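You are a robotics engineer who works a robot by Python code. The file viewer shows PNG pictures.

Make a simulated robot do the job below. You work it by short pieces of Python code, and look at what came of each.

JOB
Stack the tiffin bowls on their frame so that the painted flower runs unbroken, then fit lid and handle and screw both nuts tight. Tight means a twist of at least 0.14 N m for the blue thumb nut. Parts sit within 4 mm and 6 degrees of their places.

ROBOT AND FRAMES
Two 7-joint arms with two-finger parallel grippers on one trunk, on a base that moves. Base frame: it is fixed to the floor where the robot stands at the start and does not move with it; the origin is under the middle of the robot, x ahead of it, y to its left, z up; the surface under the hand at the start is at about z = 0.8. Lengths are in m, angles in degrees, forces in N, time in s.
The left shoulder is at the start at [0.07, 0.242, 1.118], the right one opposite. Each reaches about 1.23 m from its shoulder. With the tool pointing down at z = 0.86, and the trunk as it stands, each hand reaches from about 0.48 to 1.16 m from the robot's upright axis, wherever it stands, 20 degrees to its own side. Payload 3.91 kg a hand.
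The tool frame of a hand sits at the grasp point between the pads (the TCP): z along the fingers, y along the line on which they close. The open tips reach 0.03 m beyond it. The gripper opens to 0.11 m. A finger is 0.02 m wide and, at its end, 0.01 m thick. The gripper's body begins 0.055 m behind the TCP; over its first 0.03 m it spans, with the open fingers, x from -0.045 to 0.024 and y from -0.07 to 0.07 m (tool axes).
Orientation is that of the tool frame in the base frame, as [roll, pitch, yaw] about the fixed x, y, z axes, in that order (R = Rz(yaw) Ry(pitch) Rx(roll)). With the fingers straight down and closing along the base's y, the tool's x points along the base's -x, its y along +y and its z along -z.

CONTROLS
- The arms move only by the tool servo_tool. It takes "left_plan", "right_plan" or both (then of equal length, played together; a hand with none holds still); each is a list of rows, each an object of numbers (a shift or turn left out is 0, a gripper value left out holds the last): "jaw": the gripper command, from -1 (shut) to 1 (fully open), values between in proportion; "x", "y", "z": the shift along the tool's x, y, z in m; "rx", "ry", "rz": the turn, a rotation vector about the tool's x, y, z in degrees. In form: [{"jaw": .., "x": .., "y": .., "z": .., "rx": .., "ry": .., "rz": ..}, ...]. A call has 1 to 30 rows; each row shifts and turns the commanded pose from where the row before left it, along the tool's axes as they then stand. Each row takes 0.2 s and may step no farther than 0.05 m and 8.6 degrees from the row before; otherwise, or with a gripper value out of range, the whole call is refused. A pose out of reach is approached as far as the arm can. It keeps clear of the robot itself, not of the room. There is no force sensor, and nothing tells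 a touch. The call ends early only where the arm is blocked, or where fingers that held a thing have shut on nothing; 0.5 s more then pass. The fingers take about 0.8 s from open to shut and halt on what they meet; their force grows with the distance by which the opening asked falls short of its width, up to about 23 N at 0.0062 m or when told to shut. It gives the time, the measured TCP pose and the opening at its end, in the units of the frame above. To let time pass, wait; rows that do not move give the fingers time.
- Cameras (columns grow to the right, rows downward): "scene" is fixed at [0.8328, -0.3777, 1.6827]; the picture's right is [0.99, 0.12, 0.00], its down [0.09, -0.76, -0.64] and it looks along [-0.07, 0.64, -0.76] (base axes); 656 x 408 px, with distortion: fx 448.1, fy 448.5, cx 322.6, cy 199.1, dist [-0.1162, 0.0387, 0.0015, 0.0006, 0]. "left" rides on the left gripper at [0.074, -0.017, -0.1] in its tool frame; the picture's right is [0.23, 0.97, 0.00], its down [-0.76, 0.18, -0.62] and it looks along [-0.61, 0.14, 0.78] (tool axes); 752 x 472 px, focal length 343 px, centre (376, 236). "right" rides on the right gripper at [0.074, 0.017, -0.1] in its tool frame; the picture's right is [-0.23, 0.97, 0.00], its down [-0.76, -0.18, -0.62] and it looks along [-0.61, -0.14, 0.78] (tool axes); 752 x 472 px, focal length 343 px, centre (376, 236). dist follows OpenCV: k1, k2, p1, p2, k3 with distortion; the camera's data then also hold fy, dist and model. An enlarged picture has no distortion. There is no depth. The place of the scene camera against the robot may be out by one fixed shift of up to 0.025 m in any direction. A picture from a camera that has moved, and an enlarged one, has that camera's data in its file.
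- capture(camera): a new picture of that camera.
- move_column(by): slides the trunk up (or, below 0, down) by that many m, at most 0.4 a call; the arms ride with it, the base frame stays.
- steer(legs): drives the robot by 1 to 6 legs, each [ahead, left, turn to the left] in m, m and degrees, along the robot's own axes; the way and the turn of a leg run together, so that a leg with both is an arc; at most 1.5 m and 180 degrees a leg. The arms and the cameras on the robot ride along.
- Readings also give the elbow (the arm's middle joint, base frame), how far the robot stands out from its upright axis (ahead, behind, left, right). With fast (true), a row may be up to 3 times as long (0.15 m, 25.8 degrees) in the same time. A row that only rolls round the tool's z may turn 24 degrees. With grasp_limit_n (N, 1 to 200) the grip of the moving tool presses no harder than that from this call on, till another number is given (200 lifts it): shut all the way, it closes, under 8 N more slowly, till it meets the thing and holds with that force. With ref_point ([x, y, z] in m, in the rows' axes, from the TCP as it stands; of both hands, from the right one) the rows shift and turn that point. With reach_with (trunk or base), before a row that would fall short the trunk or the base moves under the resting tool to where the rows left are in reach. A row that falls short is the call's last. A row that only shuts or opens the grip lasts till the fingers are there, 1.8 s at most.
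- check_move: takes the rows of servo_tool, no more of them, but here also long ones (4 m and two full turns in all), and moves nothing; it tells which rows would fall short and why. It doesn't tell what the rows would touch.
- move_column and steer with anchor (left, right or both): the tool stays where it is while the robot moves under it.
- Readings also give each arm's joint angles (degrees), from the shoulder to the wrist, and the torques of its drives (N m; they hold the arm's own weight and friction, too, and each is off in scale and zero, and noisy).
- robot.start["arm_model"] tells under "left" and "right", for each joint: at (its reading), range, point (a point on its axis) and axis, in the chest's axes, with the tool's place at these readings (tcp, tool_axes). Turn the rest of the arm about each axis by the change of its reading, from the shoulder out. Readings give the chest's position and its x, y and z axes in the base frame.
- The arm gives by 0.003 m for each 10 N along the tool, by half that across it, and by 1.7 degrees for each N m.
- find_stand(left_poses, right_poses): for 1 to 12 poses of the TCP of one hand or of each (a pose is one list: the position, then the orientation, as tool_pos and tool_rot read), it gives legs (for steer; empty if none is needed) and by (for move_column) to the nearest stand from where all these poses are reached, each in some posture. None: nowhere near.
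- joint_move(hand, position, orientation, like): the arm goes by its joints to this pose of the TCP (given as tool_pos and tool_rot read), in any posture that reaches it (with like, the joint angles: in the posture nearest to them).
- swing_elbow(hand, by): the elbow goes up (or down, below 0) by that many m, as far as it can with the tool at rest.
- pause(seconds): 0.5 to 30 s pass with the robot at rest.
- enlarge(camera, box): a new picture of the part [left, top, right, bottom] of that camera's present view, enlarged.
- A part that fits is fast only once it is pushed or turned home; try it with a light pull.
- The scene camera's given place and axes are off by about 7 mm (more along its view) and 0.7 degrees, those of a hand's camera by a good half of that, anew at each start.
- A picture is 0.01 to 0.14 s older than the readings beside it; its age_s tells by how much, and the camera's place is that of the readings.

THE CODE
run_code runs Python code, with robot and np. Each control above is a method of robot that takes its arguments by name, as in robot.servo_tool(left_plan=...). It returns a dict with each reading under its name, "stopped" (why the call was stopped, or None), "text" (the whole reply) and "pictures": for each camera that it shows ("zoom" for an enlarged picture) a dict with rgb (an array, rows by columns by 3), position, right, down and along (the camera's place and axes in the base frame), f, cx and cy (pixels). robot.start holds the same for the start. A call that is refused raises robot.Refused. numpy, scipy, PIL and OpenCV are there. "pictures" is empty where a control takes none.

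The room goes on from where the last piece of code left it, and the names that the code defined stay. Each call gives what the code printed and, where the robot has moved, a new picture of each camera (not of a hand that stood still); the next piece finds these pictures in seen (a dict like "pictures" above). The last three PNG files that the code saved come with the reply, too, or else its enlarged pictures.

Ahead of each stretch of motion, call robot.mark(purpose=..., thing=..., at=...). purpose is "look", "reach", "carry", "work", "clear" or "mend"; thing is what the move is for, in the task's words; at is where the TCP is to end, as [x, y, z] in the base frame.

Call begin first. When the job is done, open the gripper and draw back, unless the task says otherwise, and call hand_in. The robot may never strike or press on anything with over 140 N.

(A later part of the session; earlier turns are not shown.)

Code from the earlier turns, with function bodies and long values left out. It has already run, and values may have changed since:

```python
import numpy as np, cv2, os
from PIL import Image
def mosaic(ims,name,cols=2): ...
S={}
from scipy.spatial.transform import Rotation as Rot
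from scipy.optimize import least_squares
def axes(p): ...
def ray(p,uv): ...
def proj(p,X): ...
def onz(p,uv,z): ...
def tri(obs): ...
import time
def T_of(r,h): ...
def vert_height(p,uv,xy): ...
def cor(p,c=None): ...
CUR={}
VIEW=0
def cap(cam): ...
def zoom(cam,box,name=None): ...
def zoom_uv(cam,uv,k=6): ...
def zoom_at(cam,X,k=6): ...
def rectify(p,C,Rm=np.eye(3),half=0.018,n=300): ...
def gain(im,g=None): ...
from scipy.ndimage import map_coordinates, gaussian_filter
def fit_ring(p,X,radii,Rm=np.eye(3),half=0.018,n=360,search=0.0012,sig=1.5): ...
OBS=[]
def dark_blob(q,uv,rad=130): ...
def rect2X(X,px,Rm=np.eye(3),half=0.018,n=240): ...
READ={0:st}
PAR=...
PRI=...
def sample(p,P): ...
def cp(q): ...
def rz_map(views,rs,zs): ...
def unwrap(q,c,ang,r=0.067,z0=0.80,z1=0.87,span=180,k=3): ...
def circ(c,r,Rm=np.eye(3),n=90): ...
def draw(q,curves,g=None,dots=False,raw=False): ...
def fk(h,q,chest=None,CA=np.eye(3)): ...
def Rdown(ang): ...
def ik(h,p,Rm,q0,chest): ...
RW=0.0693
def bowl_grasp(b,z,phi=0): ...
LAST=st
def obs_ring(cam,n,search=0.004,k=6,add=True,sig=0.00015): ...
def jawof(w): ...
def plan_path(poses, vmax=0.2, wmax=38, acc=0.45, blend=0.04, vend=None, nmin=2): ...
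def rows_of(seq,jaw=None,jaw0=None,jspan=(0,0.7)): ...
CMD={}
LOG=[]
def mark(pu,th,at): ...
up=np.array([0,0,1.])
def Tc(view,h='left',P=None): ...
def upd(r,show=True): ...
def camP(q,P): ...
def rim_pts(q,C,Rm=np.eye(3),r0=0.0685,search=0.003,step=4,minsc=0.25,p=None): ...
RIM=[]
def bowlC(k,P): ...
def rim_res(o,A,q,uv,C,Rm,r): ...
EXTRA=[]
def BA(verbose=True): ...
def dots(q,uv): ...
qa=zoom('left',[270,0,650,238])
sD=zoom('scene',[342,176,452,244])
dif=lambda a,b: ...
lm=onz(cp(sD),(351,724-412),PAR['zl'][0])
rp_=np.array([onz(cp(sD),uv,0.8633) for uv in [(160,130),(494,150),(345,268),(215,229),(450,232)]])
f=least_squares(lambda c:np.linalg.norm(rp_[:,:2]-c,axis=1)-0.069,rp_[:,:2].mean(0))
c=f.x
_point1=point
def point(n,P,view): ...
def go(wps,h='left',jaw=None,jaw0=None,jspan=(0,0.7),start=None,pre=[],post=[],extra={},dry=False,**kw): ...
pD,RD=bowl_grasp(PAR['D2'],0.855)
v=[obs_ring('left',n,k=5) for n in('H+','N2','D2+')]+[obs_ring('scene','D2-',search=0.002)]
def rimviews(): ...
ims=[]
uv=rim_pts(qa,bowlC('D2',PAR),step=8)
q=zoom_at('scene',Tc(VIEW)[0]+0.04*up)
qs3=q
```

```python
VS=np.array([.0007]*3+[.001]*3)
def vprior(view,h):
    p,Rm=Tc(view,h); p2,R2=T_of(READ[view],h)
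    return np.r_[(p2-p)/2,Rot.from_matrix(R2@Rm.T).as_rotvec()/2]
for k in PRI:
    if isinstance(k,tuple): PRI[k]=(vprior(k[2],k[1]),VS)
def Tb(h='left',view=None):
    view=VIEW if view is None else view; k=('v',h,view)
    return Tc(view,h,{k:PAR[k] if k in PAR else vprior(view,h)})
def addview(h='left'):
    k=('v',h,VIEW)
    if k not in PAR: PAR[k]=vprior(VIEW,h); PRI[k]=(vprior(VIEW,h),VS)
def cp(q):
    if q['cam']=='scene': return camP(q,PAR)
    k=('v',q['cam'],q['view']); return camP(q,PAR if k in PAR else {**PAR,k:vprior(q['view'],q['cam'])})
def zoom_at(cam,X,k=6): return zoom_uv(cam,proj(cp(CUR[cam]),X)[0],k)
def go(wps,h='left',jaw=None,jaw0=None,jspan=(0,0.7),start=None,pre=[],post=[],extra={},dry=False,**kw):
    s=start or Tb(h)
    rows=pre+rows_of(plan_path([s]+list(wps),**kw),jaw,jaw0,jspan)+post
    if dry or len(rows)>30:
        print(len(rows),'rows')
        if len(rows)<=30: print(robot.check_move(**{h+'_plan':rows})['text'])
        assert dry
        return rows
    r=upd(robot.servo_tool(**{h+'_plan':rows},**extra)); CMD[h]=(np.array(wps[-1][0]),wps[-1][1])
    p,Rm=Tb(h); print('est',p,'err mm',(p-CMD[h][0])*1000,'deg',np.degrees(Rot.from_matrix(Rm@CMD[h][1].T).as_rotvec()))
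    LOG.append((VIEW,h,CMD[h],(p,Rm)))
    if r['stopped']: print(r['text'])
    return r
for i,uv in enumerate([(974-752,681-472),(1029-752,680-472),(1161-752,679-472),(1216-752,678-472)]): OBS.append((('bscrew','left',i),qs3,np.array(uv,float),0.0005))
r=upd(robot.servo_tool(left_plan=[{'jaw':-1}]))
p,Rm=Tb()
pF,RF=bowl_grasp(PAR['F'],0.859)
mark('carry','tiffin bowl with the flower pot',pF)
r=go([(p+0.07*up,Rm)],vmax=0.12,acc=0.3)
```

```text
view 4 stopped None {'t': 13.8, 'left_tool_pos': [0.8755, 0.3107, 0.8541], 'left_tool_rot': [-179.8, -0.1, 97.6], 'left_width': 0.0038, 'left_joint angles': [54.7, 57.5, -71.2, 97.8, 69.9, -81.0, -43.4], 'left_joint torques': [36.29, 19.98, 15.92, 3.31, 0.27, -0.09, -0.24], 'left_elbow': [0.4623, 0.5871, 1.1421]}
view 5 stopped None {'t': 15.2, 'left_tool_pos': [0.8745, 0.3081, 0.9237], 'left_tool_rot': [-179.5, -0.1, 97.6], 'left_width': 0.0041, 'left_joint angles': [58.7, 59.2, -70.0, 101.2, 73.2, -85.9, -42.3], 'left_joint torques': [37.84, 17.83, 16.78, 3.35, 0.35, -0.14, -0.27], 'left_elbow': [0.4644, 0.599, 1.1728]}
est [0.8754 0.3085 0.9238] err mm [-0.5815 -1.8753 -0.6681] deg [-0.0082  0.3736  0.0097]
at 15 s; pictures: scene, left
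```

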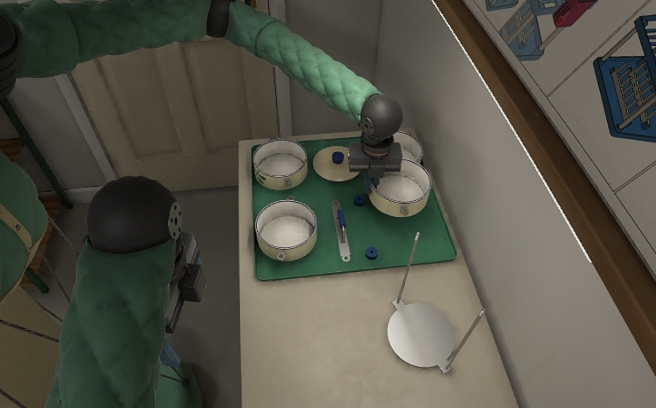

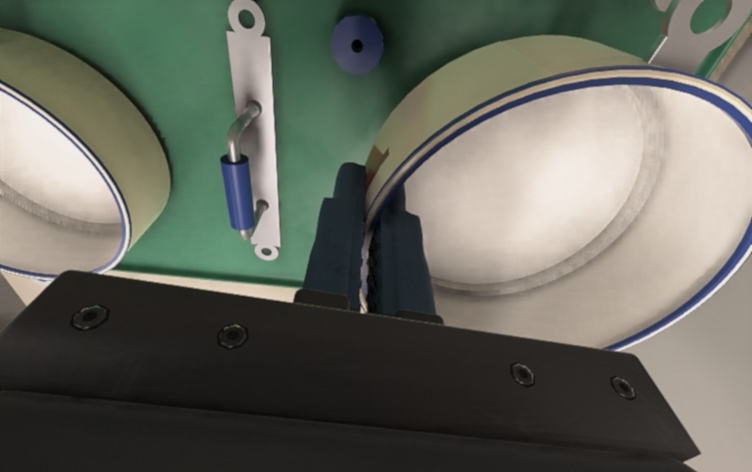

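```python
FLIP=np.diag([1.,-1,-1])
def comp(T,U): return T[0]+T[1]@U[0],T[1]@U[1]
def inv(T): return -T[1].T@T[0],T[1].T
def pert(T,x): return T[0]+x[:3],Rot.from_rotvec(x[3:]).as_matrix()@T[1]
def rv(Rm): return np.degrees(Rot.from_matrix(Rm).as_rotvec())
def lugs(T): return [T[0]+s*PAR['hs'][0]*T[1][:,0] for s in(1,-1)]
def pres(p,X,uv):
    c=(X-p['position'])@axes(p); return c[:2]-c[2]*np.array([uv[0]-p['cx'],uv[1]-p['cy']])/p['f']
def fit_bowl(T,rimq,lugq,search=0.004):
    for it in range(2):
        C=T[0]+PAR['rim'][1]*T[1][:,2]; sr=search if it==0 else 0.0015
        rims=[(q,cp(q),rim_pts(q,C,T[1],step=4,search=sr)) for q in rimq]
        lg=[];vis=[]
        def res(x):
            U=pert(T,x); o=[rim_res(p['position'],axes(p),q,uv,U[0]+PAR['rim'][1]*U[1][:,2],U[1],PAR['rim'][0])/0.00015 for q,p,uv in rims]
            o+=[pres(p,lugs(U)[i],uv)/0.0001 for p,i,uv in lg]
            return np.concatenate(o+[x/np.array([.005]*3+[.05]*3)])
        T=pert(T,least_squares(res,np.zeros(6),loss='soft_l1',x_scale=0.001).x)
        for q,i in lugq:
            p=cp(q); Xn,scl,v=fit_ring(p,lugs(T)[i],[0.0045,0.0095],T[1],search=min(sr,0.003)); lg.append((p,i,proj(p,Xn)[0])); vis.append(v)
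        r=least_squares(res,np.zeros(6),loss='soft_l1',x_scale=0.001); r=least_squares(res,r.x,loss='cauchy',x_scale=0.001); T=pert(T,r.x)
    print('fit n',[len(x[2]) for x in rims],'mad mm',np.median(np.abs(r.fun))*0.15,'lug res',r.fun[-6-2*len(lg):-6]*0.1,'sd',np.sqrt(np.diag(np.linalg.pinv(r.jac.T@r.jac)))*1000)
    return T,[dots(q,uv) for q,p,uv in rims]+vis
def inhand(G0):
    Tt=Tb(); T=comp(Tt,G0)
    T,vis=fit_bowl(T,rimviews(),[(zoom_at('left',lugs(T)[0],4),0)])
    G=comp(inv(Tt),T); print('in hand',G[0]*1000,rv(G[1]@FLIP)); return G,vis
G0=(np.array([0,RW,0.0045]),FLIP)
G,vis=inhand(G0)
v=[obs_ring('left',n,k=6) for n in('H+','H-','N2')]; addview()
BA(['scene','left','F','zt'])
T=comp(Tb(),G); qs=zoom_at('scene',T[0])
T2,vis2=fit_bowl(T,[qs],[(qs,1)])
print('scene-left',(T2[0]-T[0])*1000,rv(T2[1]@T[1].T),'tilt',T[1][:,2],T2[1][:,2])
mosaic(vis[:2]+vis2[:1]+[np.hstack([vis[2],vis2[1]])],'m1.png')
```

```text
fit n [29, 16] mad mm 0.018787908883516335 lug res [ 0.0106 -0.0311] sd [0.1744 0.0439 0.2176 1.2757 2.0226 1.8715]
in hand [-0.18   67.828   4.5399] [ 0.1074 -0.0956  1.5412]
H+ left [-1.3661 -0.0425] 1.0
H- left [-1.63    0.2086] 0.999
N2 left [-1.4015 -0.0448] 0.998
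scene [-0.0015  0.0127 -0.0092  0.001   0.0121  0.0027] +- [0.0008 0.0007 0.0013 0.0005 0.0007 0.0007]
left [ 0.0032 -0.0012  0.0031 -0.0032  0.0022 -0.0002] +- [0.0001 0.0004 0.0006 0.0008 0.0008 0.0008]
F [1.0019 0.0032 2.1986] +- [0.0005 0.0005 0.0019]
zt [1.0614] +- [0.0009]
('v', 'left', 5) [-0.0003 -0.0002 -0.0001 -0.0003  0.0004 -0.0007] +- [0.0004 0.0003 0.0004 0.001  0.001  0.0008]
rms 0.30962982804839234 [] rim mad 0.18070583213525745
fit n [65] mad mm 0.021376946759354976 lug res [ 0.0005 -0.1042] sd [0.1395 0.5847 0.644  0.9831 1.3993 1.3472]
scene-left [-0.1711  0.3066 -0.0337] [-0.0406 -0.087   0.008 ] tilt [0.0098 0.0009 1.    ] [0.0083 0.0016 1.    ]
at 15 s; pictures: m1.png
```

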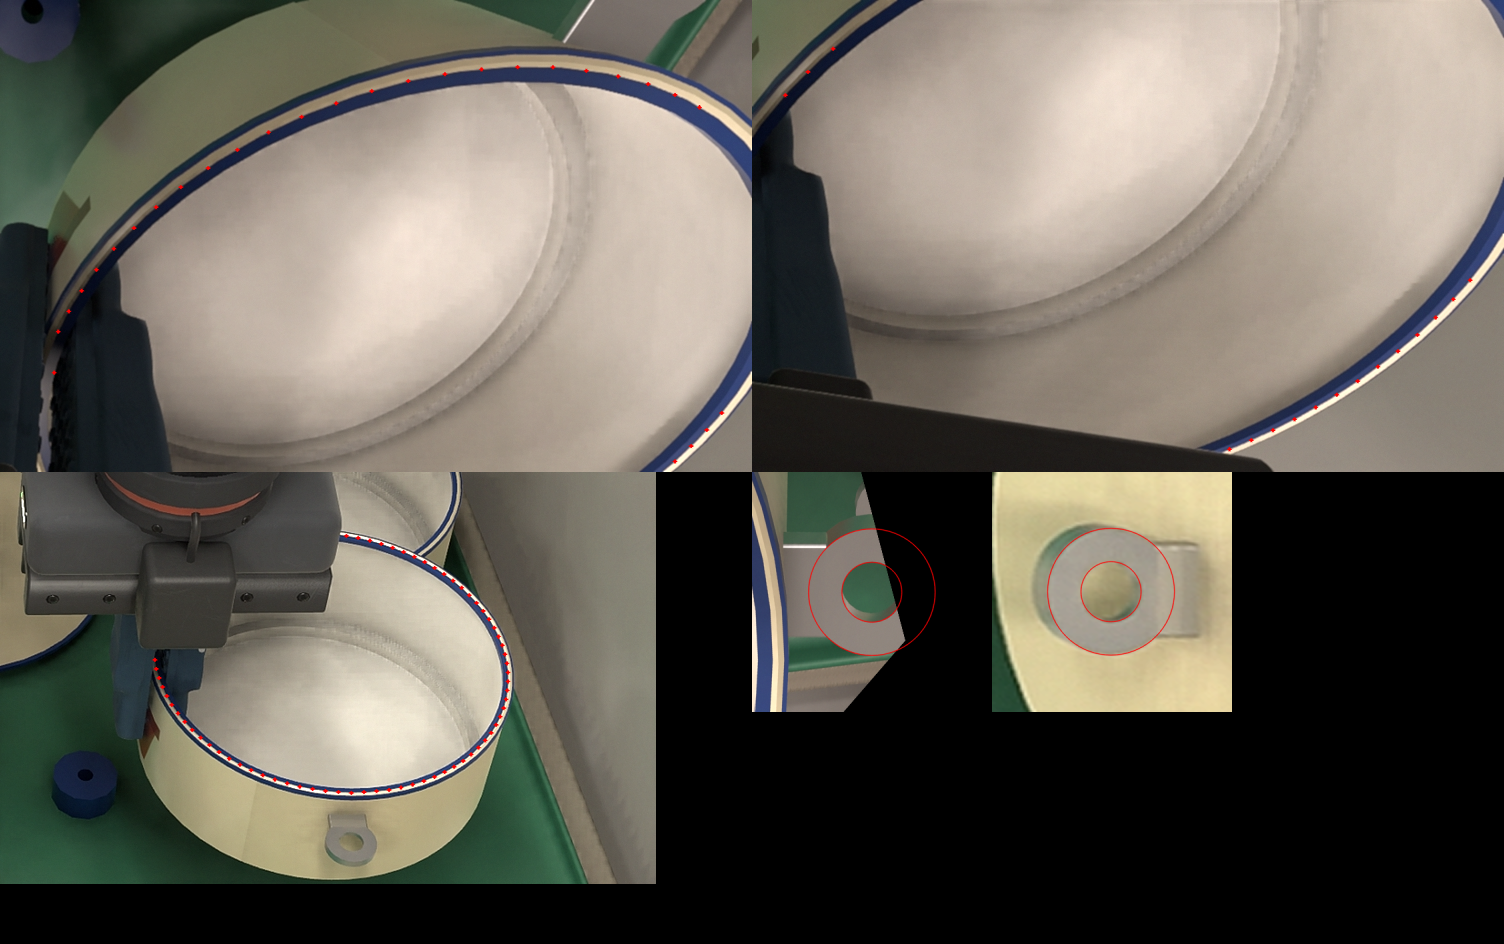

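```python
def Rz(a): return Rot.from_rotvec([0,0,a]).as_matrix()
def Fpose(z,F=None):
    F=PAR['F'] if F is None else F
    return np.r_[F[:2],z],Rz(F[2])
def tool_for(T,G): return comp(T,inv(G))
zt=PAR['zt'][0]
w1=tool_for((np.array([0.95,0.26,1.14]),Rz(1.9)),G)
r=go([w1,tool_for(Fpose(1.14),G),tool_for(Fpose(zt+0.014),G)],blend=[0.08,0.025],vmax=0.18,acc=0.3,vend=0.15)
```

```text
view 6 stopped None {'t': 20.2, 'left_tool_pos': [0.9463, -0.0381, 1.0793], 'left_tool_rot': [179.7, -0.1, 127.5], 'left_width': 0.0041, 'left_joint angles': [77.6, 29.4, -76.9, 93.9, 78.8, -97.4, 10.1], 'left_joint torques': [50.67, 3.71, 18.4, 1.74, 0.27, -0.15, -0.33], 'left_elbow': [0.6743, 0.3839, 1.2221]}
est [ 0.9475 -0.0378  1.0794] err mm [-0.4393  0.2217 -0.3172] deg [ 0.1646 -0.2006  0.011 ]
at 20 s; pictures: scene, left
```

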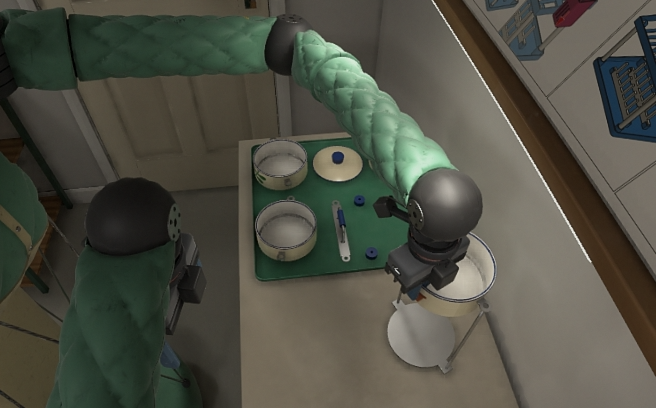

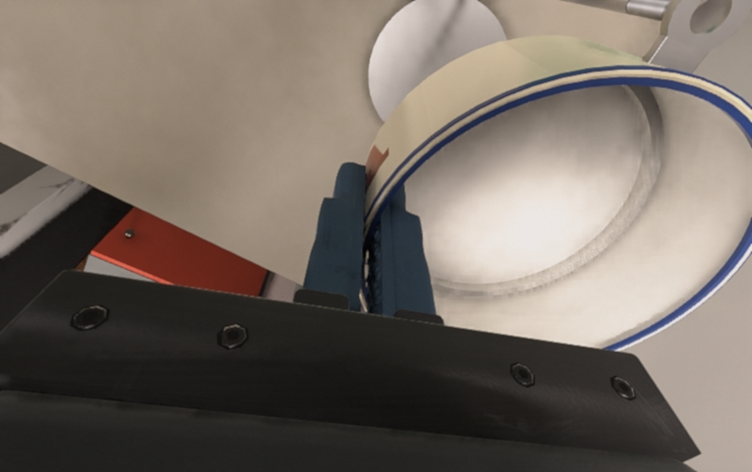

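```python
def rod_lines(p,xy,z0,z1,r=0.003):
    d=np.array(xy)-p['position'][:2]; n=np.array([-d[1],d[0]])/np.linalg.norm(d)
    return [np.array([np.r_[xy+s*r*n,z] for z in np.linspace(z0,z1,20)]) for s in(1,-1)]
def rodxy(i,F=None): 
    F=PAR['F'] if F is None else F
    return F[:2]+(1 if i==0 else -1)*PAR['hs'][0]*np.array([np.cos(F[2]),np.sin(F[2])])
G,vis=inhand(G)
T=comp(Tb(),G); qs=zoom_at('scene',T[0]+[0.02,-0.02,0],4.5); qs2=zoom_at('scene',lugs(T)[1]-0.03*up)
T2,vis2=fit_bowl(T,[qs],[(qs2,1)])
print('scene-left',(T2[0]-T[0])*1000,rv(T2[1]@T[1].T),'tilt',T[1][:,2],T2[1][:,2])
for TT in (T,T2): print([(lugs(TT)[i]-np.r_[rodxy(i),zt])*1000 for i in(0,1)])
ql=zoom('left',[530,0,752,139]); ql2=zoom('left',[340,0,562,139])
cur=lambda q:rod_lines(cp(q),rodxy(0),0.81,zt)+[circ(np.r_[PAR['F'][:2],PAR['zb']],0.071)]
mosaic([draw(ql,cur(ql)),draw(ql2,cur(ql2)),vis2[0],draw(qs2,rod_lines(cp(qs2),rodxy(1),0.81,zt)+[circ(lugs(T)[1],0.0045,T[1])])],'m1.png')
```

```text
fit n [29, 16] mad mm 0.024337120103565257 lug res [ 0.0162 -0.0564] sd [0.1035 0.0646 0.1434 1.4406 1.3079 2.0264]
in hand [-0.1945 67.7231  4.5288] [ 0.1311 -0.1039  1.4911]
fit n [49] mad mm 0.022307943331287272 lug res [0.0054 0.0088] sd [0.5829 0.9308 1.5471 2.553  3.0527 1.8473]
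scene-left [-1.1975 -1.4325  0.9998] [-0.116   0.0095 -0.1204] tilt [-0.0033 -0.0025  1.    ] [-0.0031 -0.0005  1.    ]
[array([-0.5784,  0.1166, 14.0097]), array([-0.435 ,  0.2208, 13.9909])]
[array([-1.6346, -1.2135, 14.8815]), array([-1.7738, -1.3141, 15.1187])]
at 20 s; pictures: m1.png
```

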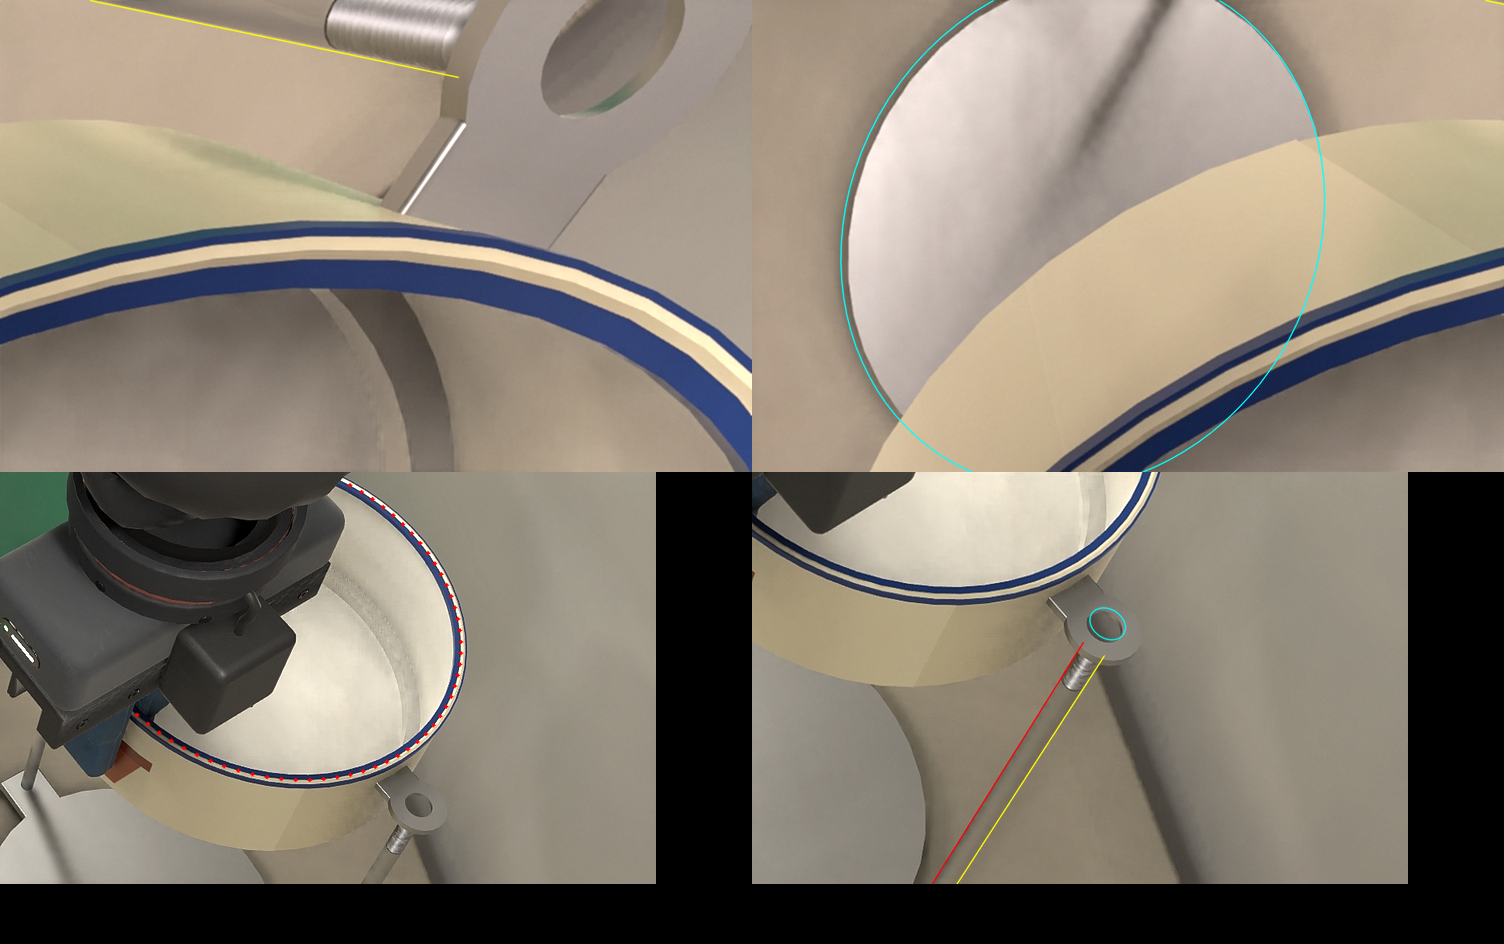

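```python
def edge_pts(q,Xs,Ns,search,sig=1.0,ming=2.0,pol=0,p=None):
    # strongest edge along 3D directions Ns through points Xs
    p=p or cp(q); H_,W_=q['rgb'].shape[:2]; im=np.stack([gaussian_filter(q['rgb'][...,c].astype(float),sig) for c in range(3)]); out=[]
    s=np.linspace(-search,search,121)
    for X,N in zip(Xs,Ns):
        if (X-p['position'])@p['along']<0.02: continue
        uv=proj(p,X+s[:,None]*N); ok=(uv[:,0]>1)&(uv[:,1]>1)&(uv[:,0]<W_-2)&(uv[:,1]<H_-2)
        if ok.sum()<100: continue
        uv=uv[ok]; g=np.stack([map_coordinates(im[c],[uv[:,1],uv[:,0]],order=1) for c in range(3)]); px=np.linalg.norm(uv[1]-uv[0])
        d=gaussian_filter(g,(0,max(0.7/px,0.7)),order=(0,1))/px; m=np.linalg.norm(d,axis=0) if pol==0 else pol*d.sum(0)/1.73; j=np.argmax(m)
        if m[j]>ming and 2<j<len(m)-3: out.append(uv[j])
    return np.array(out).reshape(-1,2)
def circle_edge(q,C,r,search,Rm=np.eye(3),th=None,**kw):
    th=np.radians(np.arange(0,360,5) if th is None else th); N=np.cos(th)[:,None]*Rm[:,0]+np.sin(th)[:,None]*Rm[:,1]
    return edge_pts(q,C+r*N,N,search,**kw)
def rod_edge(q,xy,z0,z1,sides=(1,-1),search=0.0015,n=12):
    p=cp(q); d=np.array(xy)-p['position'][:2]; nn=np.r_[-d[1],d[0],0]/np.linalg.norm(d); o=[]
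    for s in sides:
        Xs=np.array([np.r_[xy,z]+s*0.003*nn for z in np.linspace(z0,z1,n)]); o.append(edge_pts(q,Xs,[s*nn]*n,search,ming=1.5))
    return np.vstack(o)
def rod_res(o,A,q,uv,xy,r):
    d=(np.c_[(uv-[q['cx'],q['cy']])/q['f'],np.ones(len(uv))]@A.T)[:,:2]; d/=np.linalg.norm(d,axis=1)[:,None]; v=xy-o[:2]
    return np.abs(d[:,0]*v[1]-d[:,1]*v[0])-r
PAR['fr']=np.array([0.003,0.069]); PRI['fr']=(np.array([0.003,0.069]),np.array([0.0003,0.003]))
def add_rod(q,i,uv,Fk='F'): EXTRA.append(lambda P,cam:rod_res(*cam(q),q,uv,rodxy(i,P[Fk]),P['fr'][0])/0.0002)
def add_plate(q,uv,Fk='F'): EXTRA.append(lambda P,cam:rim_res(*cam(q),q,uv,np.r_[P[Fk][:2],P['zb']],np.eye(3),P['fr'][1])/0.0005)
ims=[]
uv=rod_edge(ql,rodxy(0),1.0,1.045,sides=(-1,),search=0.0012); add_rod(ql,0,uv); ims.append(dots(ql,uv))
Cb=np.r_[PAR['F'][:2],PAR['zb']]
uv=circle_edge(ql2,Cb,0.069,0.003,th=np.r_[55:105:5,140:255:5],pol=-1,ming=5); add_plate(ql2,uv); ims.append(dots(ql2,uv))
uv=circle_edge(S['F2'],Cb,0.069,0.003,th=np.r_[60:110:5,140:280:5],pol=-1,ming=5); add_plate(S['F2'],uv)
uv2=rod_edge(S['F2'],rodxy(1),0.87,1.04); add_rod(S['F2'],1,uv2); ims.append(dots(S['F2'],np.vstack([uv,uv2])))
uv2=rod_edge(S['F1'],rodxy(0),0.85,1.04); add_rod(S['F1'],0,uv2); ims.append(dots(S['F1'],uv2))
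mosaic(ims,'m1.png')
def add_held(T,rimq,lugq):
    key='held%d'%VIEW; PAR[key]=np.zeros(6); C=T[0]+PAR['rim'][1]*T[1][:,2]
    rims=[(q,rim_pts(q,C,T[1],step=6,search=0.003)) for q in rimq]
    lg=[(q,i,proj(cp(q),fit_ring(cp(q),lugs(T)[i],[0.0045,0.0095],T[1],search=0.0025)[0])[0]) for q,i in lugq]
    def f(P,cam):
        U=pert(T,P[key]); o=[rim_res(*cam(q),q,uv,U[0]+P['rim'][1]*U[1][:,2],U[1],P['rim'][0])/0.0002 for q,uv in rims]
        for q,i,uv in lg:
            oo,A=cam(q); c=(U[0]+(1-2*i)*P['hs'][0]*U[1][:,0]-oo)@A; o.append((c[:2]-c[2]*np.array([uv[0]-q['cx'],uv[1]-q['cy']])/q['f'])/0.00015)
        return np.concatenate(o)
    EXTRA.append(f); return key
addview(); key=add_held(T,rimviews()+[qs],[(ql,0),(qs2,1)])
t0=time.time();BA(['scene','left','F','zt','zb','fr',key]);print(time.time()-t0)
zt=PAR['zt'][0]; TT=pert(T,PAR[key]); print([(lugs(TT)[i]-np.r_[rodxy(i),zt])*1000 for i in(0,1)],TT[1][:,2])
```

```text
scene [-0.0011  0.0126 -0.0088  0.0009  0.0119  0.0023] +- [0.0007 0.0007 0.0008 0.0004 0.0006 0.0006]
left [ 0.0032 -0.0012  0.0032 -0.0032  0.0024 -0.0004] +- [0.0001 0.0004 0.0005 0.0007 0.0007 0.0007]
F [1.002  0.0034 2.1988] +- [0.0004 0.0004 0.0016]
zb [0.8071] +- [0.0008]
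zt [1.0614] +- [0.0008]
fr [0.003 0.07 ] +- [0.     0.0001]
('v', 'left', 6) [-0.002  -0.0009 -0.0001 -0.0007  0.0009 -0.0007] +- [0.0004 0.0004 0.0004 0.0008 0.0007 0.001 ]
held6 [-0.0007 -0.0005 -0.0001  0.0002 -0.0009 -0.0007] +- [0.0004 0.0004 0.0008 0.0014 0.0016 0.0021]
rms 0.31686667428745124 [] rim mad 0.1827879516569838
1.7485690116882324
[array([-1.2518, -0.6203, 13.8716]), array([-1.2325, -0.6063, 13.9102])] [-0.0042 -0.0027  1.    ]
at 20 s; pictures: m1.png
```

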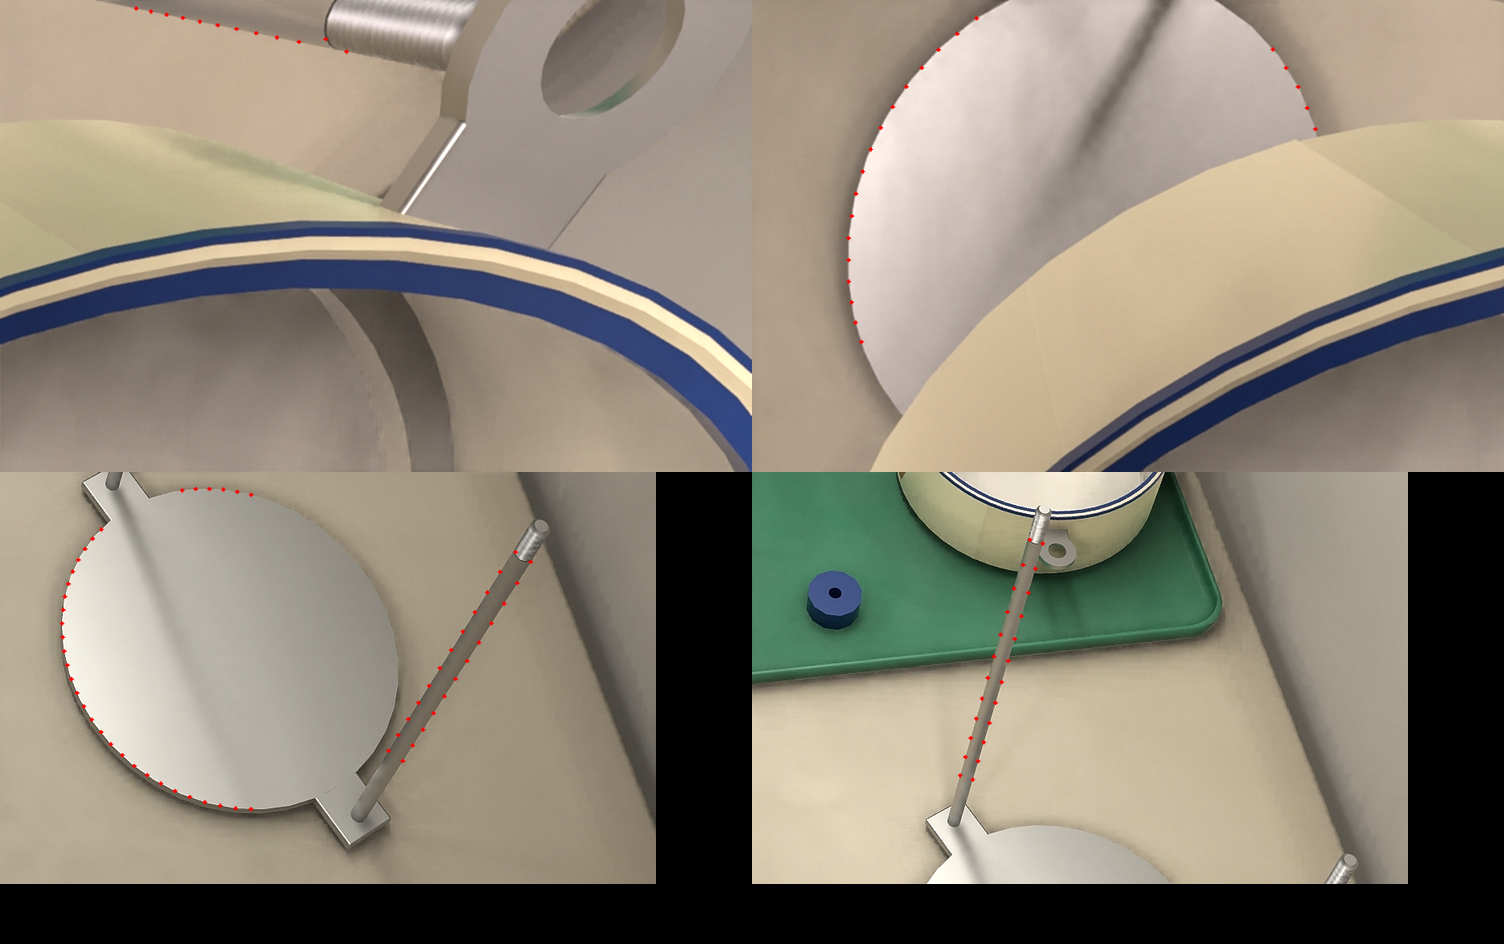

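```python
def measure_bowl(rod=True,show=True):
    global G
    Tt=Tb(); T=comp(Tt,G); addview(); k=('v','left',VIEW)
    qs=zoom_at('scene',T[0]+[0.02,-0.02,0],4.5); qs2=zoom_at('scene',lugs(T)[1]-0.03*up); ql=zoom('left',[530,0,752,139]); rq=rimviews()
    T,vis=fit_bowl(T,rq,[(ql,0)]); G=comp(inv(Tt),T); print('in hand',G[0]*1000,rv(G[1]@FLIP))
    T2,vis2=fit_bowl(T,[qs],[(qs2,1)])
    ps=cp(qs); uvr=rim_pts(qs,T2[0]+PAR['rim'][1]*T2[1][:,2],T2[1],step=4,search=0.0015); ps2=cp(qs2); uvl=proj(ps2,lugs(T2)[1])[0]
    ztop=min(T[0][2]-0.018,zt-0.018)
    uvrod=rod_edge(ql,rodxy(0),ztop-0.03,ztop,sides=(-1,),search=0.002) if rod else np.zeros((0,2))
    def res(x):
        P={**PAR,k:x}; U=comp(Tc(VIEW,'left',P),G); c=camP(ql,P)
        o=[rim_res(ps['position'],axes(ps),qs,uvr,U[0]+PAR['rim'][1]*U[1][:,2],U[1],PAR['rim'][0])/0.0002,pres(ps2,lugs(U)[1],uvl)/0.00015]
        if len(uvrod): o.append(rod_res(c['position'],axes(c),ql,uvrod,rodxy(0),0.003)/0.0003)
        return np.concatenate(o+[(x-PRI[k][0])/PRI[k][1]])
    r=least_squares(res,PAR[k],loss='soft_l1',f_scale=2,x_scale=0.001); PAR[k]=r.x
    T=comp(Tb(),G); print('view corr',(r.x-PRI[k][0])*1000,'rod res',r.fun[len(uvr)+2:-6]*0.3)
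    print('lug-rod mm',[(lugs(T)[i]-np.r_[rodxy(i),zt])*1000 for i in(0,1)],'tilt',T[1][:,2],'z',T[0][2],'tcp',Tb()[0])
    if show: mosaic([dots(ql,uvrod),draw(qs2,rod_lines(ps2,rodxy(1),0.81,zt)+[circ(lugs(T)[1],0.0045,T[1])])],'m1.png')
    return T
G=comp(inv(Tb()),TT)
r=go([tool_for(Fpose(zt+0.004),G)],vmax=0.03,acc=0.1)
T=measure_bowl()
```

```text
view 7 stopped None {'t': 21.1, 'left_tool_pos': [0.9477, -0.0372, 1.0701], 'left_tool_rot': [179.7, -0.1, 127.5], 'left_width': 0.0041, 'left_joint angles': [77.0, 29.4, -77.1, 93.6, 78.3, -96.9, 9.9], 'left_joint torques': [51.72, 3.86, 17.76, 3.24, 0.27, 0.02, -0.3], 'left_elbow': [0.6717, 0.3842, 1.2158]}
est [ 0.9484 -0.0385  1.0701] err mm [ 0.3117 -0.7093  0.1312] deg [ 0.1642 -0.2612 -0.0009]
fit n [29, 16] mad mm 0.020606359333680272 lug res [ 0.0127 -0.0388] sd [0.098  0.0638 0.1375 1.4581 1.2367 1.9022]
in hand [-0.1555 67.6598  4.502 ] [ 0.1563 -0.0737  1.4451]
fit n [50] mad mm 0.027965245856721724 lug res [0.0271 0.0529] sd [0.6818 1.0921 1.8306 3.0135 3.3437 2.0078]
view corr [-0.2627  0.6457  0.5716  0.1448  0.3362 -0.091 ] rod res [ 0.1278  0.0956  0.1296  0.1305  0.0983  0.0992  0.1332  0.101   0.1019 -1.8551  0.1037  0.1046]
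lug-rod mm [array([-0.1461, -0.226 ,  5.3006]), array([ 0.0116, -0.1113,  5.1623])] tilt [-0.0027 -0.003   1.    ] z 1.066635096835279 tcp [ 0.9481 -0.0378  1.0707]
at 21 s; pictures: scene, left, m1.png
```

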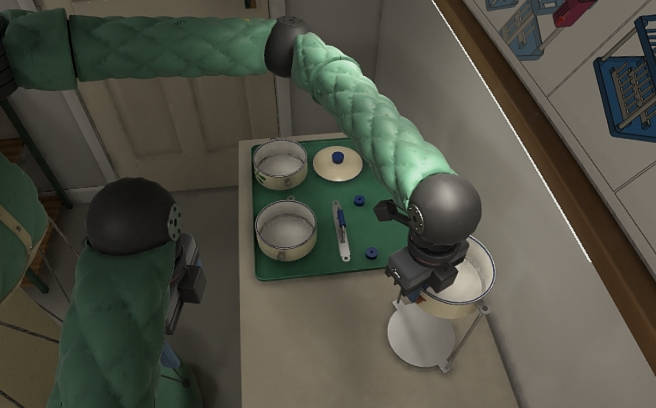

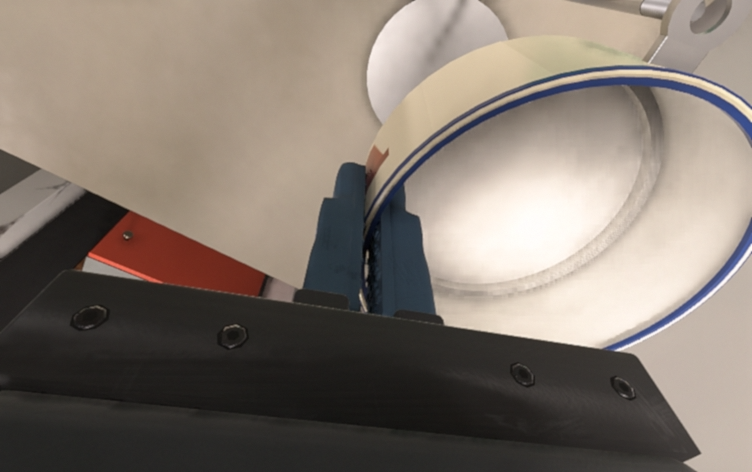

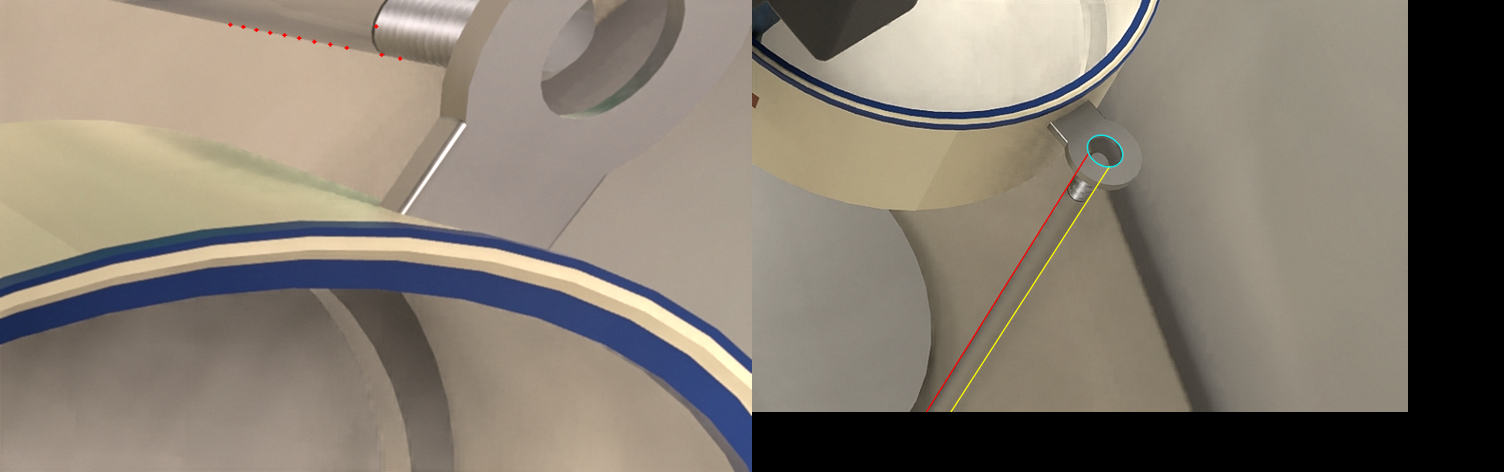

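```python
def armpts(r,h='left'): return fk(h,r[h+'_joint angles'],np.array(r['chest position']),np.array(r['chest axes']).T)
tcp,Ra,pts=armpts(LAST); print(tcp,pts)
w=pts[5]+(Tb()[0]-tcp); ax=(pts[4]-pts[5]); ax/=np.linalg.norm(ax)
e1=np.cross(ax,up); e1/=np.linalg.norm(e1); Rf=np.c_[e1,np.cross(ax,e1),ax]
q=zoom('scene',[270,70,530,270])
Image.fromarray(draw(q,[circ(w+s*ax,0.04,Rf) for s in(0,0.05,0.1,0.15,0.2)])).save('m1.png')
ch=np.array(LAST['chest position']); qj=np.array(LAST['left_joint angles'])
for z in (1.07,1.0,0.93,0.859):
    qj,e=ik('left',np.r_[Tb()[0][:2],z],Tb()[1],qj,ch); pp=fk('left',qj,ch)[2]
    a=pp[4]-pp[5]; a/=np.linalg.norm(a)
    print(z,np.round(qj),pp[3],min(np.linalg.norm(np.cross(np.r_[rodxy(0),zz]-pp[5],a)) for zz in np.linspace(0.9,zt,30)))
```

```text
[ 0.9402 -0.0383  1.0777] [[ 0.197   0.0636  1.3176]
 [ 0.1972  0.1503  1.3177]
 [ 0.335   0.2296  1.2859]
 [ 0.6757  0.3834  1.2153]
 [ 0.782   0.2591  1.2273]
 [ 0.9383 -0.0396  1.2677]
 [ 0.9388 -0.0392  1.2127]]
1.07 [ 76.  29. -78.  92.  78. -96.   9.] [0.6766 0.3797 1.2137] 0.19615870813842476
1.0 [ 73.  29. -80.  91.  75. -92.   8.] [0.6696 0.3775 1.1817] 0.13853394063583188
0.93 [ 69.  28. -82.  88.  72. -88.   7.] [0.6623 0.3716 1.1506] 0.0870160936717528
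0.859 [ 66.  27. -84.  85.  69. -84.   5.] [0.6548 0.3612 1.1196] 0.06325816976718415
at 21 s; pictures: m1.png
```

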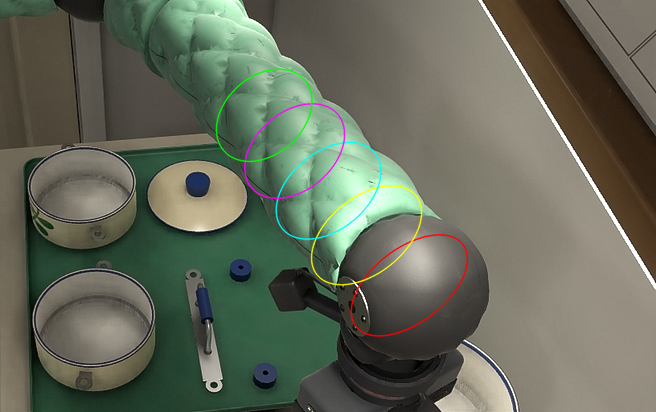

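```python
r=upd(robot.swing_elbow(hand='left',by=0.13))
T=measure_bowl()
ch=np.array(LAST['chest position']); qj=np.array(LAST['left_joint angles'])
for z in (1.07,1.0,0.93,0.859):
    qj,e=ik('left',np.r_[Tb()[0][:2],z],Tb()[1],qj,ch); pp=fk('left',qj,ch)[2]
    a=pp[4]-pp[5]; a/=np.linalg.norm(a)
    print(z,np.round(qj),pp[3],min(np.linalg.norm(np.cross(np.r_[rodxy(0),zz]-pp[5],a)) for zz in np.linspace(0.9,zt,30)))
```

```text
view 8 stopped None {'t': 22.5, 'left_tool_pos': [0.9477, -0.0382, 1.07], 'left_tool_rot': [179.7, -0.1, 127.5], 'left_width': 0.0041, 'left_joint angles': [94.3, 29.6, -101.1, 93.6, 92.4, -80.8, 11.1], 'left_joint torques': [51.76, 2.32, 18.48, -3.94, 0.19, -0.08, -0.38], 'left_elbow': [0.6819, 0.3875, 1.3486]}
fit n [31, 16] mad mm 0.021734892614380667 lug res [ 0.0151 -0.0497] sd [0.0973 0.0605 0.1414 1.4957 1.272  1.982 ]
in hand [-0.186  67.7249  4.548 ] [ 0.1276 -0.0981  1.4548]
fit n [49] mad mm 0.010750940127285391 lug res [0.0119 0.02  ] sd [0.5987 0.952  1.6036 2.6481 3.1579 1.8723]
view corr [-0.5811  0.1326  0.9464  0.3237 -0.5883 -0.2966] rod res [ 0.042   0.0416  0.0412  0.0408  0.0404  0.0066  0.0396  0.0392  0.0387 -1.7987  0.0045  0.0375]
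lug-rod mm [array([-0.395 , -0.5017,  5.9126]), array([-0.2598, -0.4034,  5.8564])] tilt [-0.003  -0.0026  1.    ] z 1.0672882018617187 tcp [ 0.9478 -0.0381  1.0714]
1.07 [  93.   29. -101.   92.   93.  -80.   10.] [0.6865 0.3802 1.3429] 0.21910741686474247
1.0 [  89.   28. -103.   91.   89.  -77.   10.] [0.6899 0.3739 1.3079] 0.1576186131230889
0.93 [  85.   27. -105.   88.   86.  -73.   10.] [0.6921 0.3641 1.2718] 0.10147203043423199
0.859 [  81.   25. -107.   85.   84.  -69.    9.] [0.6928 0.3505 1.2338] 0.06205311450156183
at 23 s; pictures: scene, m1.png
```

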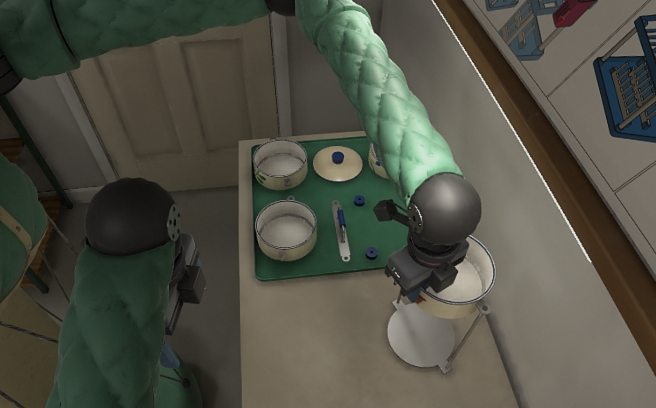

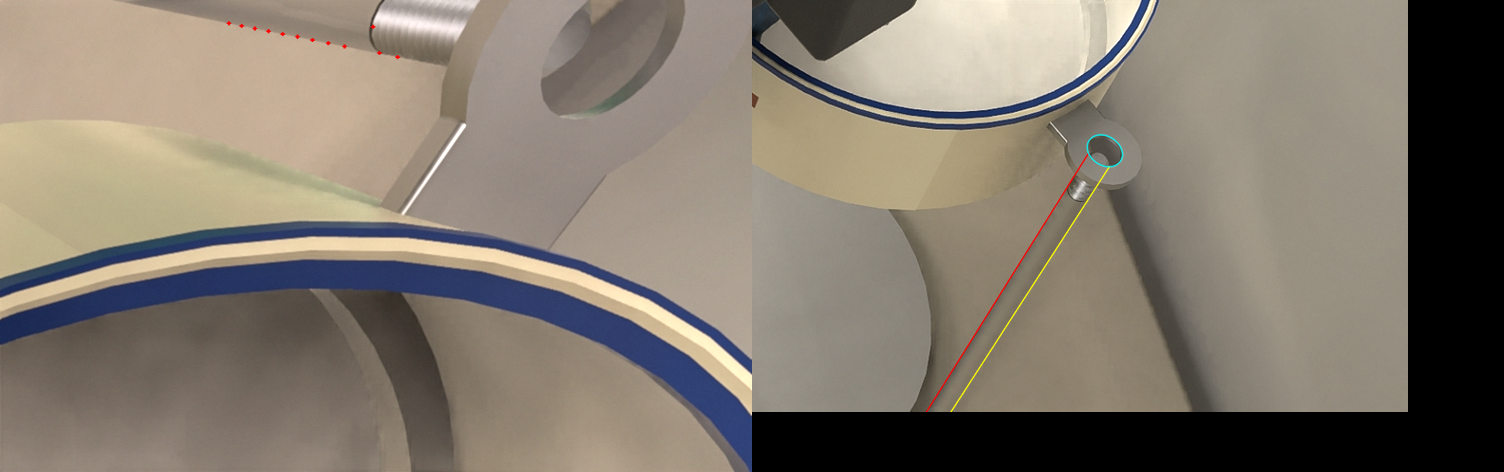

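```python
r=go([tool_for(Fpose(zt-0.004),G),tool_for(Fpose(zt-0.06),G)],vmax=0.05,acc=0.04,vend=0.15,blend=0.003)
T=measure_bowl()
```

```text
view 9 stopped None {'t': 25.0, 'left_tool_pos': [0.9495, -0.038, 1.0043], 'left_tool_rot': [-180.0, -0.2, 127.5], 'left_width': 0.0041, 'left_joint angles': [90.5, 28.9, -102.8, 92.1, 89.4, -77.3, 10.9], 'left_joint torques': [52.17, 2.79, 17.96, -0.85, 0.16, 0.06, -0.49], 'left_elbow': [0.6818, 0.3821, 1.3122]}
est [ 0.9501 -0.0379  1.0046] err mm [ 2.0763 -0.2663 -1.2431] deg [0.037  0.1031 0.0846]
fit n [30, 16] mad mm 0.013399289272644778 lug res [ 0.0183 -0.0762] sd [0.1057 0.0611 0.1499 1.4427 1.381  2.1817]
in hand [-0.182  67.7012  4.5436] [ 0.1255 -0.0865  1.4058]
fit n [48] mad mm 0.00809433799663778 lug res [-0.0025 -0.004 ] sd [0.6268 0.9831 1.8385 2.9172 3.6767 1.921 ]
view corr [-0.678   0.6515  0.9566  0.1515 -0.5247 -0.0562] rod res [-0.0276 -0.0283 -0.0622 -0.0296 -0.0302 -0.0641 -0.0316 -0.0322 -0.0329]
lug-rod mm [array([  1.1603,   0.3427, -60.1854]), array([  1.4658,   0.5653, -60.4508])] tilt [ 0.0014 -0.001   1.    ] z 1.0010855345427694 tcp [ 0.9495 -0.0372  1.0055]
at 25 s; pictures: scene, left, m1.png
```

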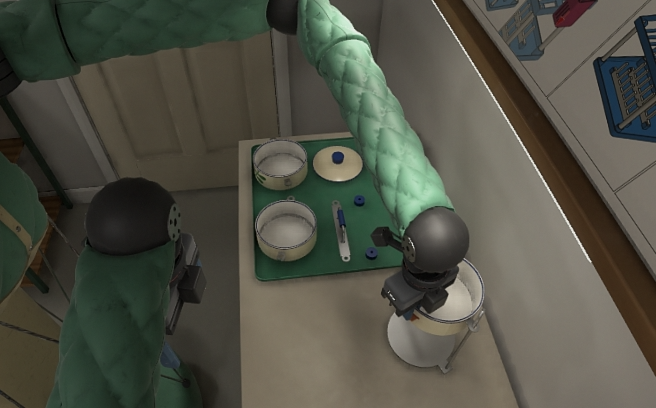

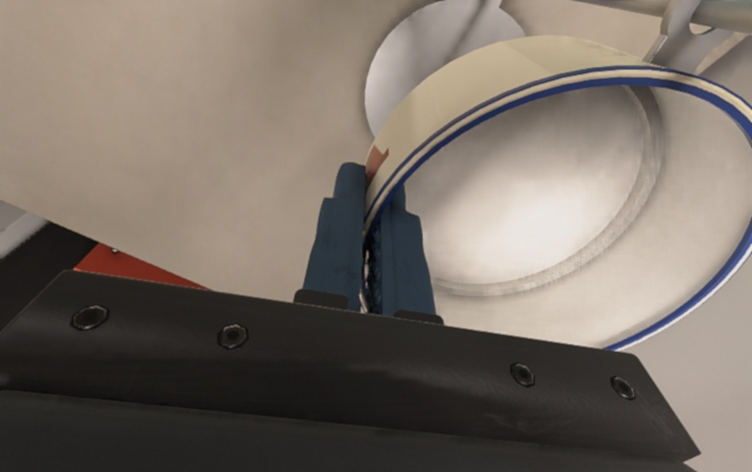

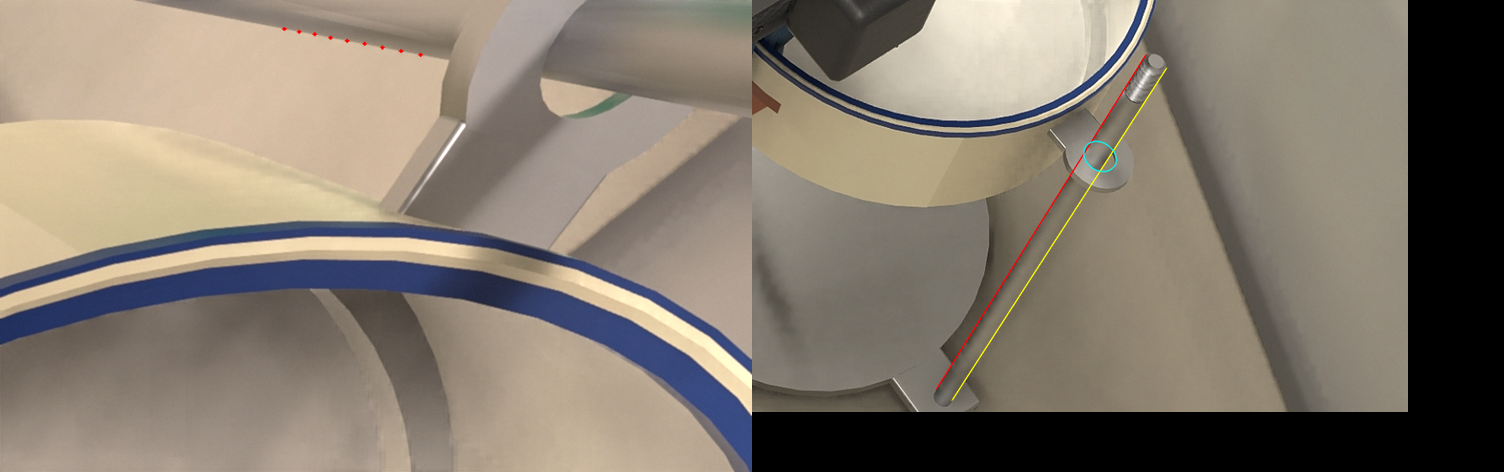

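```python
r=go([tool_for(Fpose(0.97),G),tool_for(Fpose(0.885),G)],vmax=0.08,acc=0.15,blend=0.01)
T=measure_bowl()
q=zoom('scene',[330,140,530,380]); Image.fromarray(draw(q,rod_lines(cp(q),rodxy(0),0.81,zt))).save('m2.png')
def forearm_clear():
    tcp,Ra,pts=armpts(LAST); p,Rm=Tb(); w=p-0.19*Rm[:,2]; a=pts[4]-pts[5]; a/=np.linalg.norm(a)
    return min(np.linalg.norm(np.cross(np.r_[rodxy(0),zz]-w,a)) for zz in np.linspace(0.9,zt,30))
print(forearm_clear())
```

```text
view 10 stopped None {'t': 27.5, 'left_tool_pos': [0.9466, -0.0391, 0.8869], 'left_tool_rot': [-180.0, -0.1, 127.5], 'left_width': 0.0041, 'left_joint angles': [83.8, 26.9, -106.1, 88.0, 84.3, -70.8, 10.6], 'left_joint torques': [52.02, 3.5, 17.79, -1.25, 0.18, -0.21, -0.31], 'left_elbow': [0.6867, 0.3646, 1.2533]}
est [ 0.947  -0.0389  0.8873] err mm [-1.099  -1.352  -2.0631] deg [0.0292 0.0365 0.1192]
fit n [30, 16] mad mm 0.016625918101170756 lug res [ 0.0142 -0.2161] sd [0.1102 0.0609 0.1542 1.4653 1.4445 2.3161]
in hand [-0.149  67.6686  4.5014] [ 0.1605 -0.0928  1.3342]
fit n [47] mad mm 0.02771691662697973 lug res [-0.004  -0.0063] sd [0.654  1.0248 2.2412 3.6012 4.4307 2.004 ]
view corr [ 0.6586  0.308   0.7775  0.8551 -0.54   -0.4542] rod res [0.032  0.0328 0.0335 0.0342 0.035  0.0357 0.0364 0.0372 0.0379 0.0387 0.0394 0.7656]
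lug-rod mm [array([  -0.7466,   -1.085 , -177.5099]), array([  -0.3604,   -0.8036, -177.6825])] tilt [ 0.0005 -0.0009  1.    ] z 0.8838074465385268 tcp [ 0.9476 -0.0386  0.8881]
0.07254192932634473
at 27 s; pictures: scene, left, m1.png, m2.png
```

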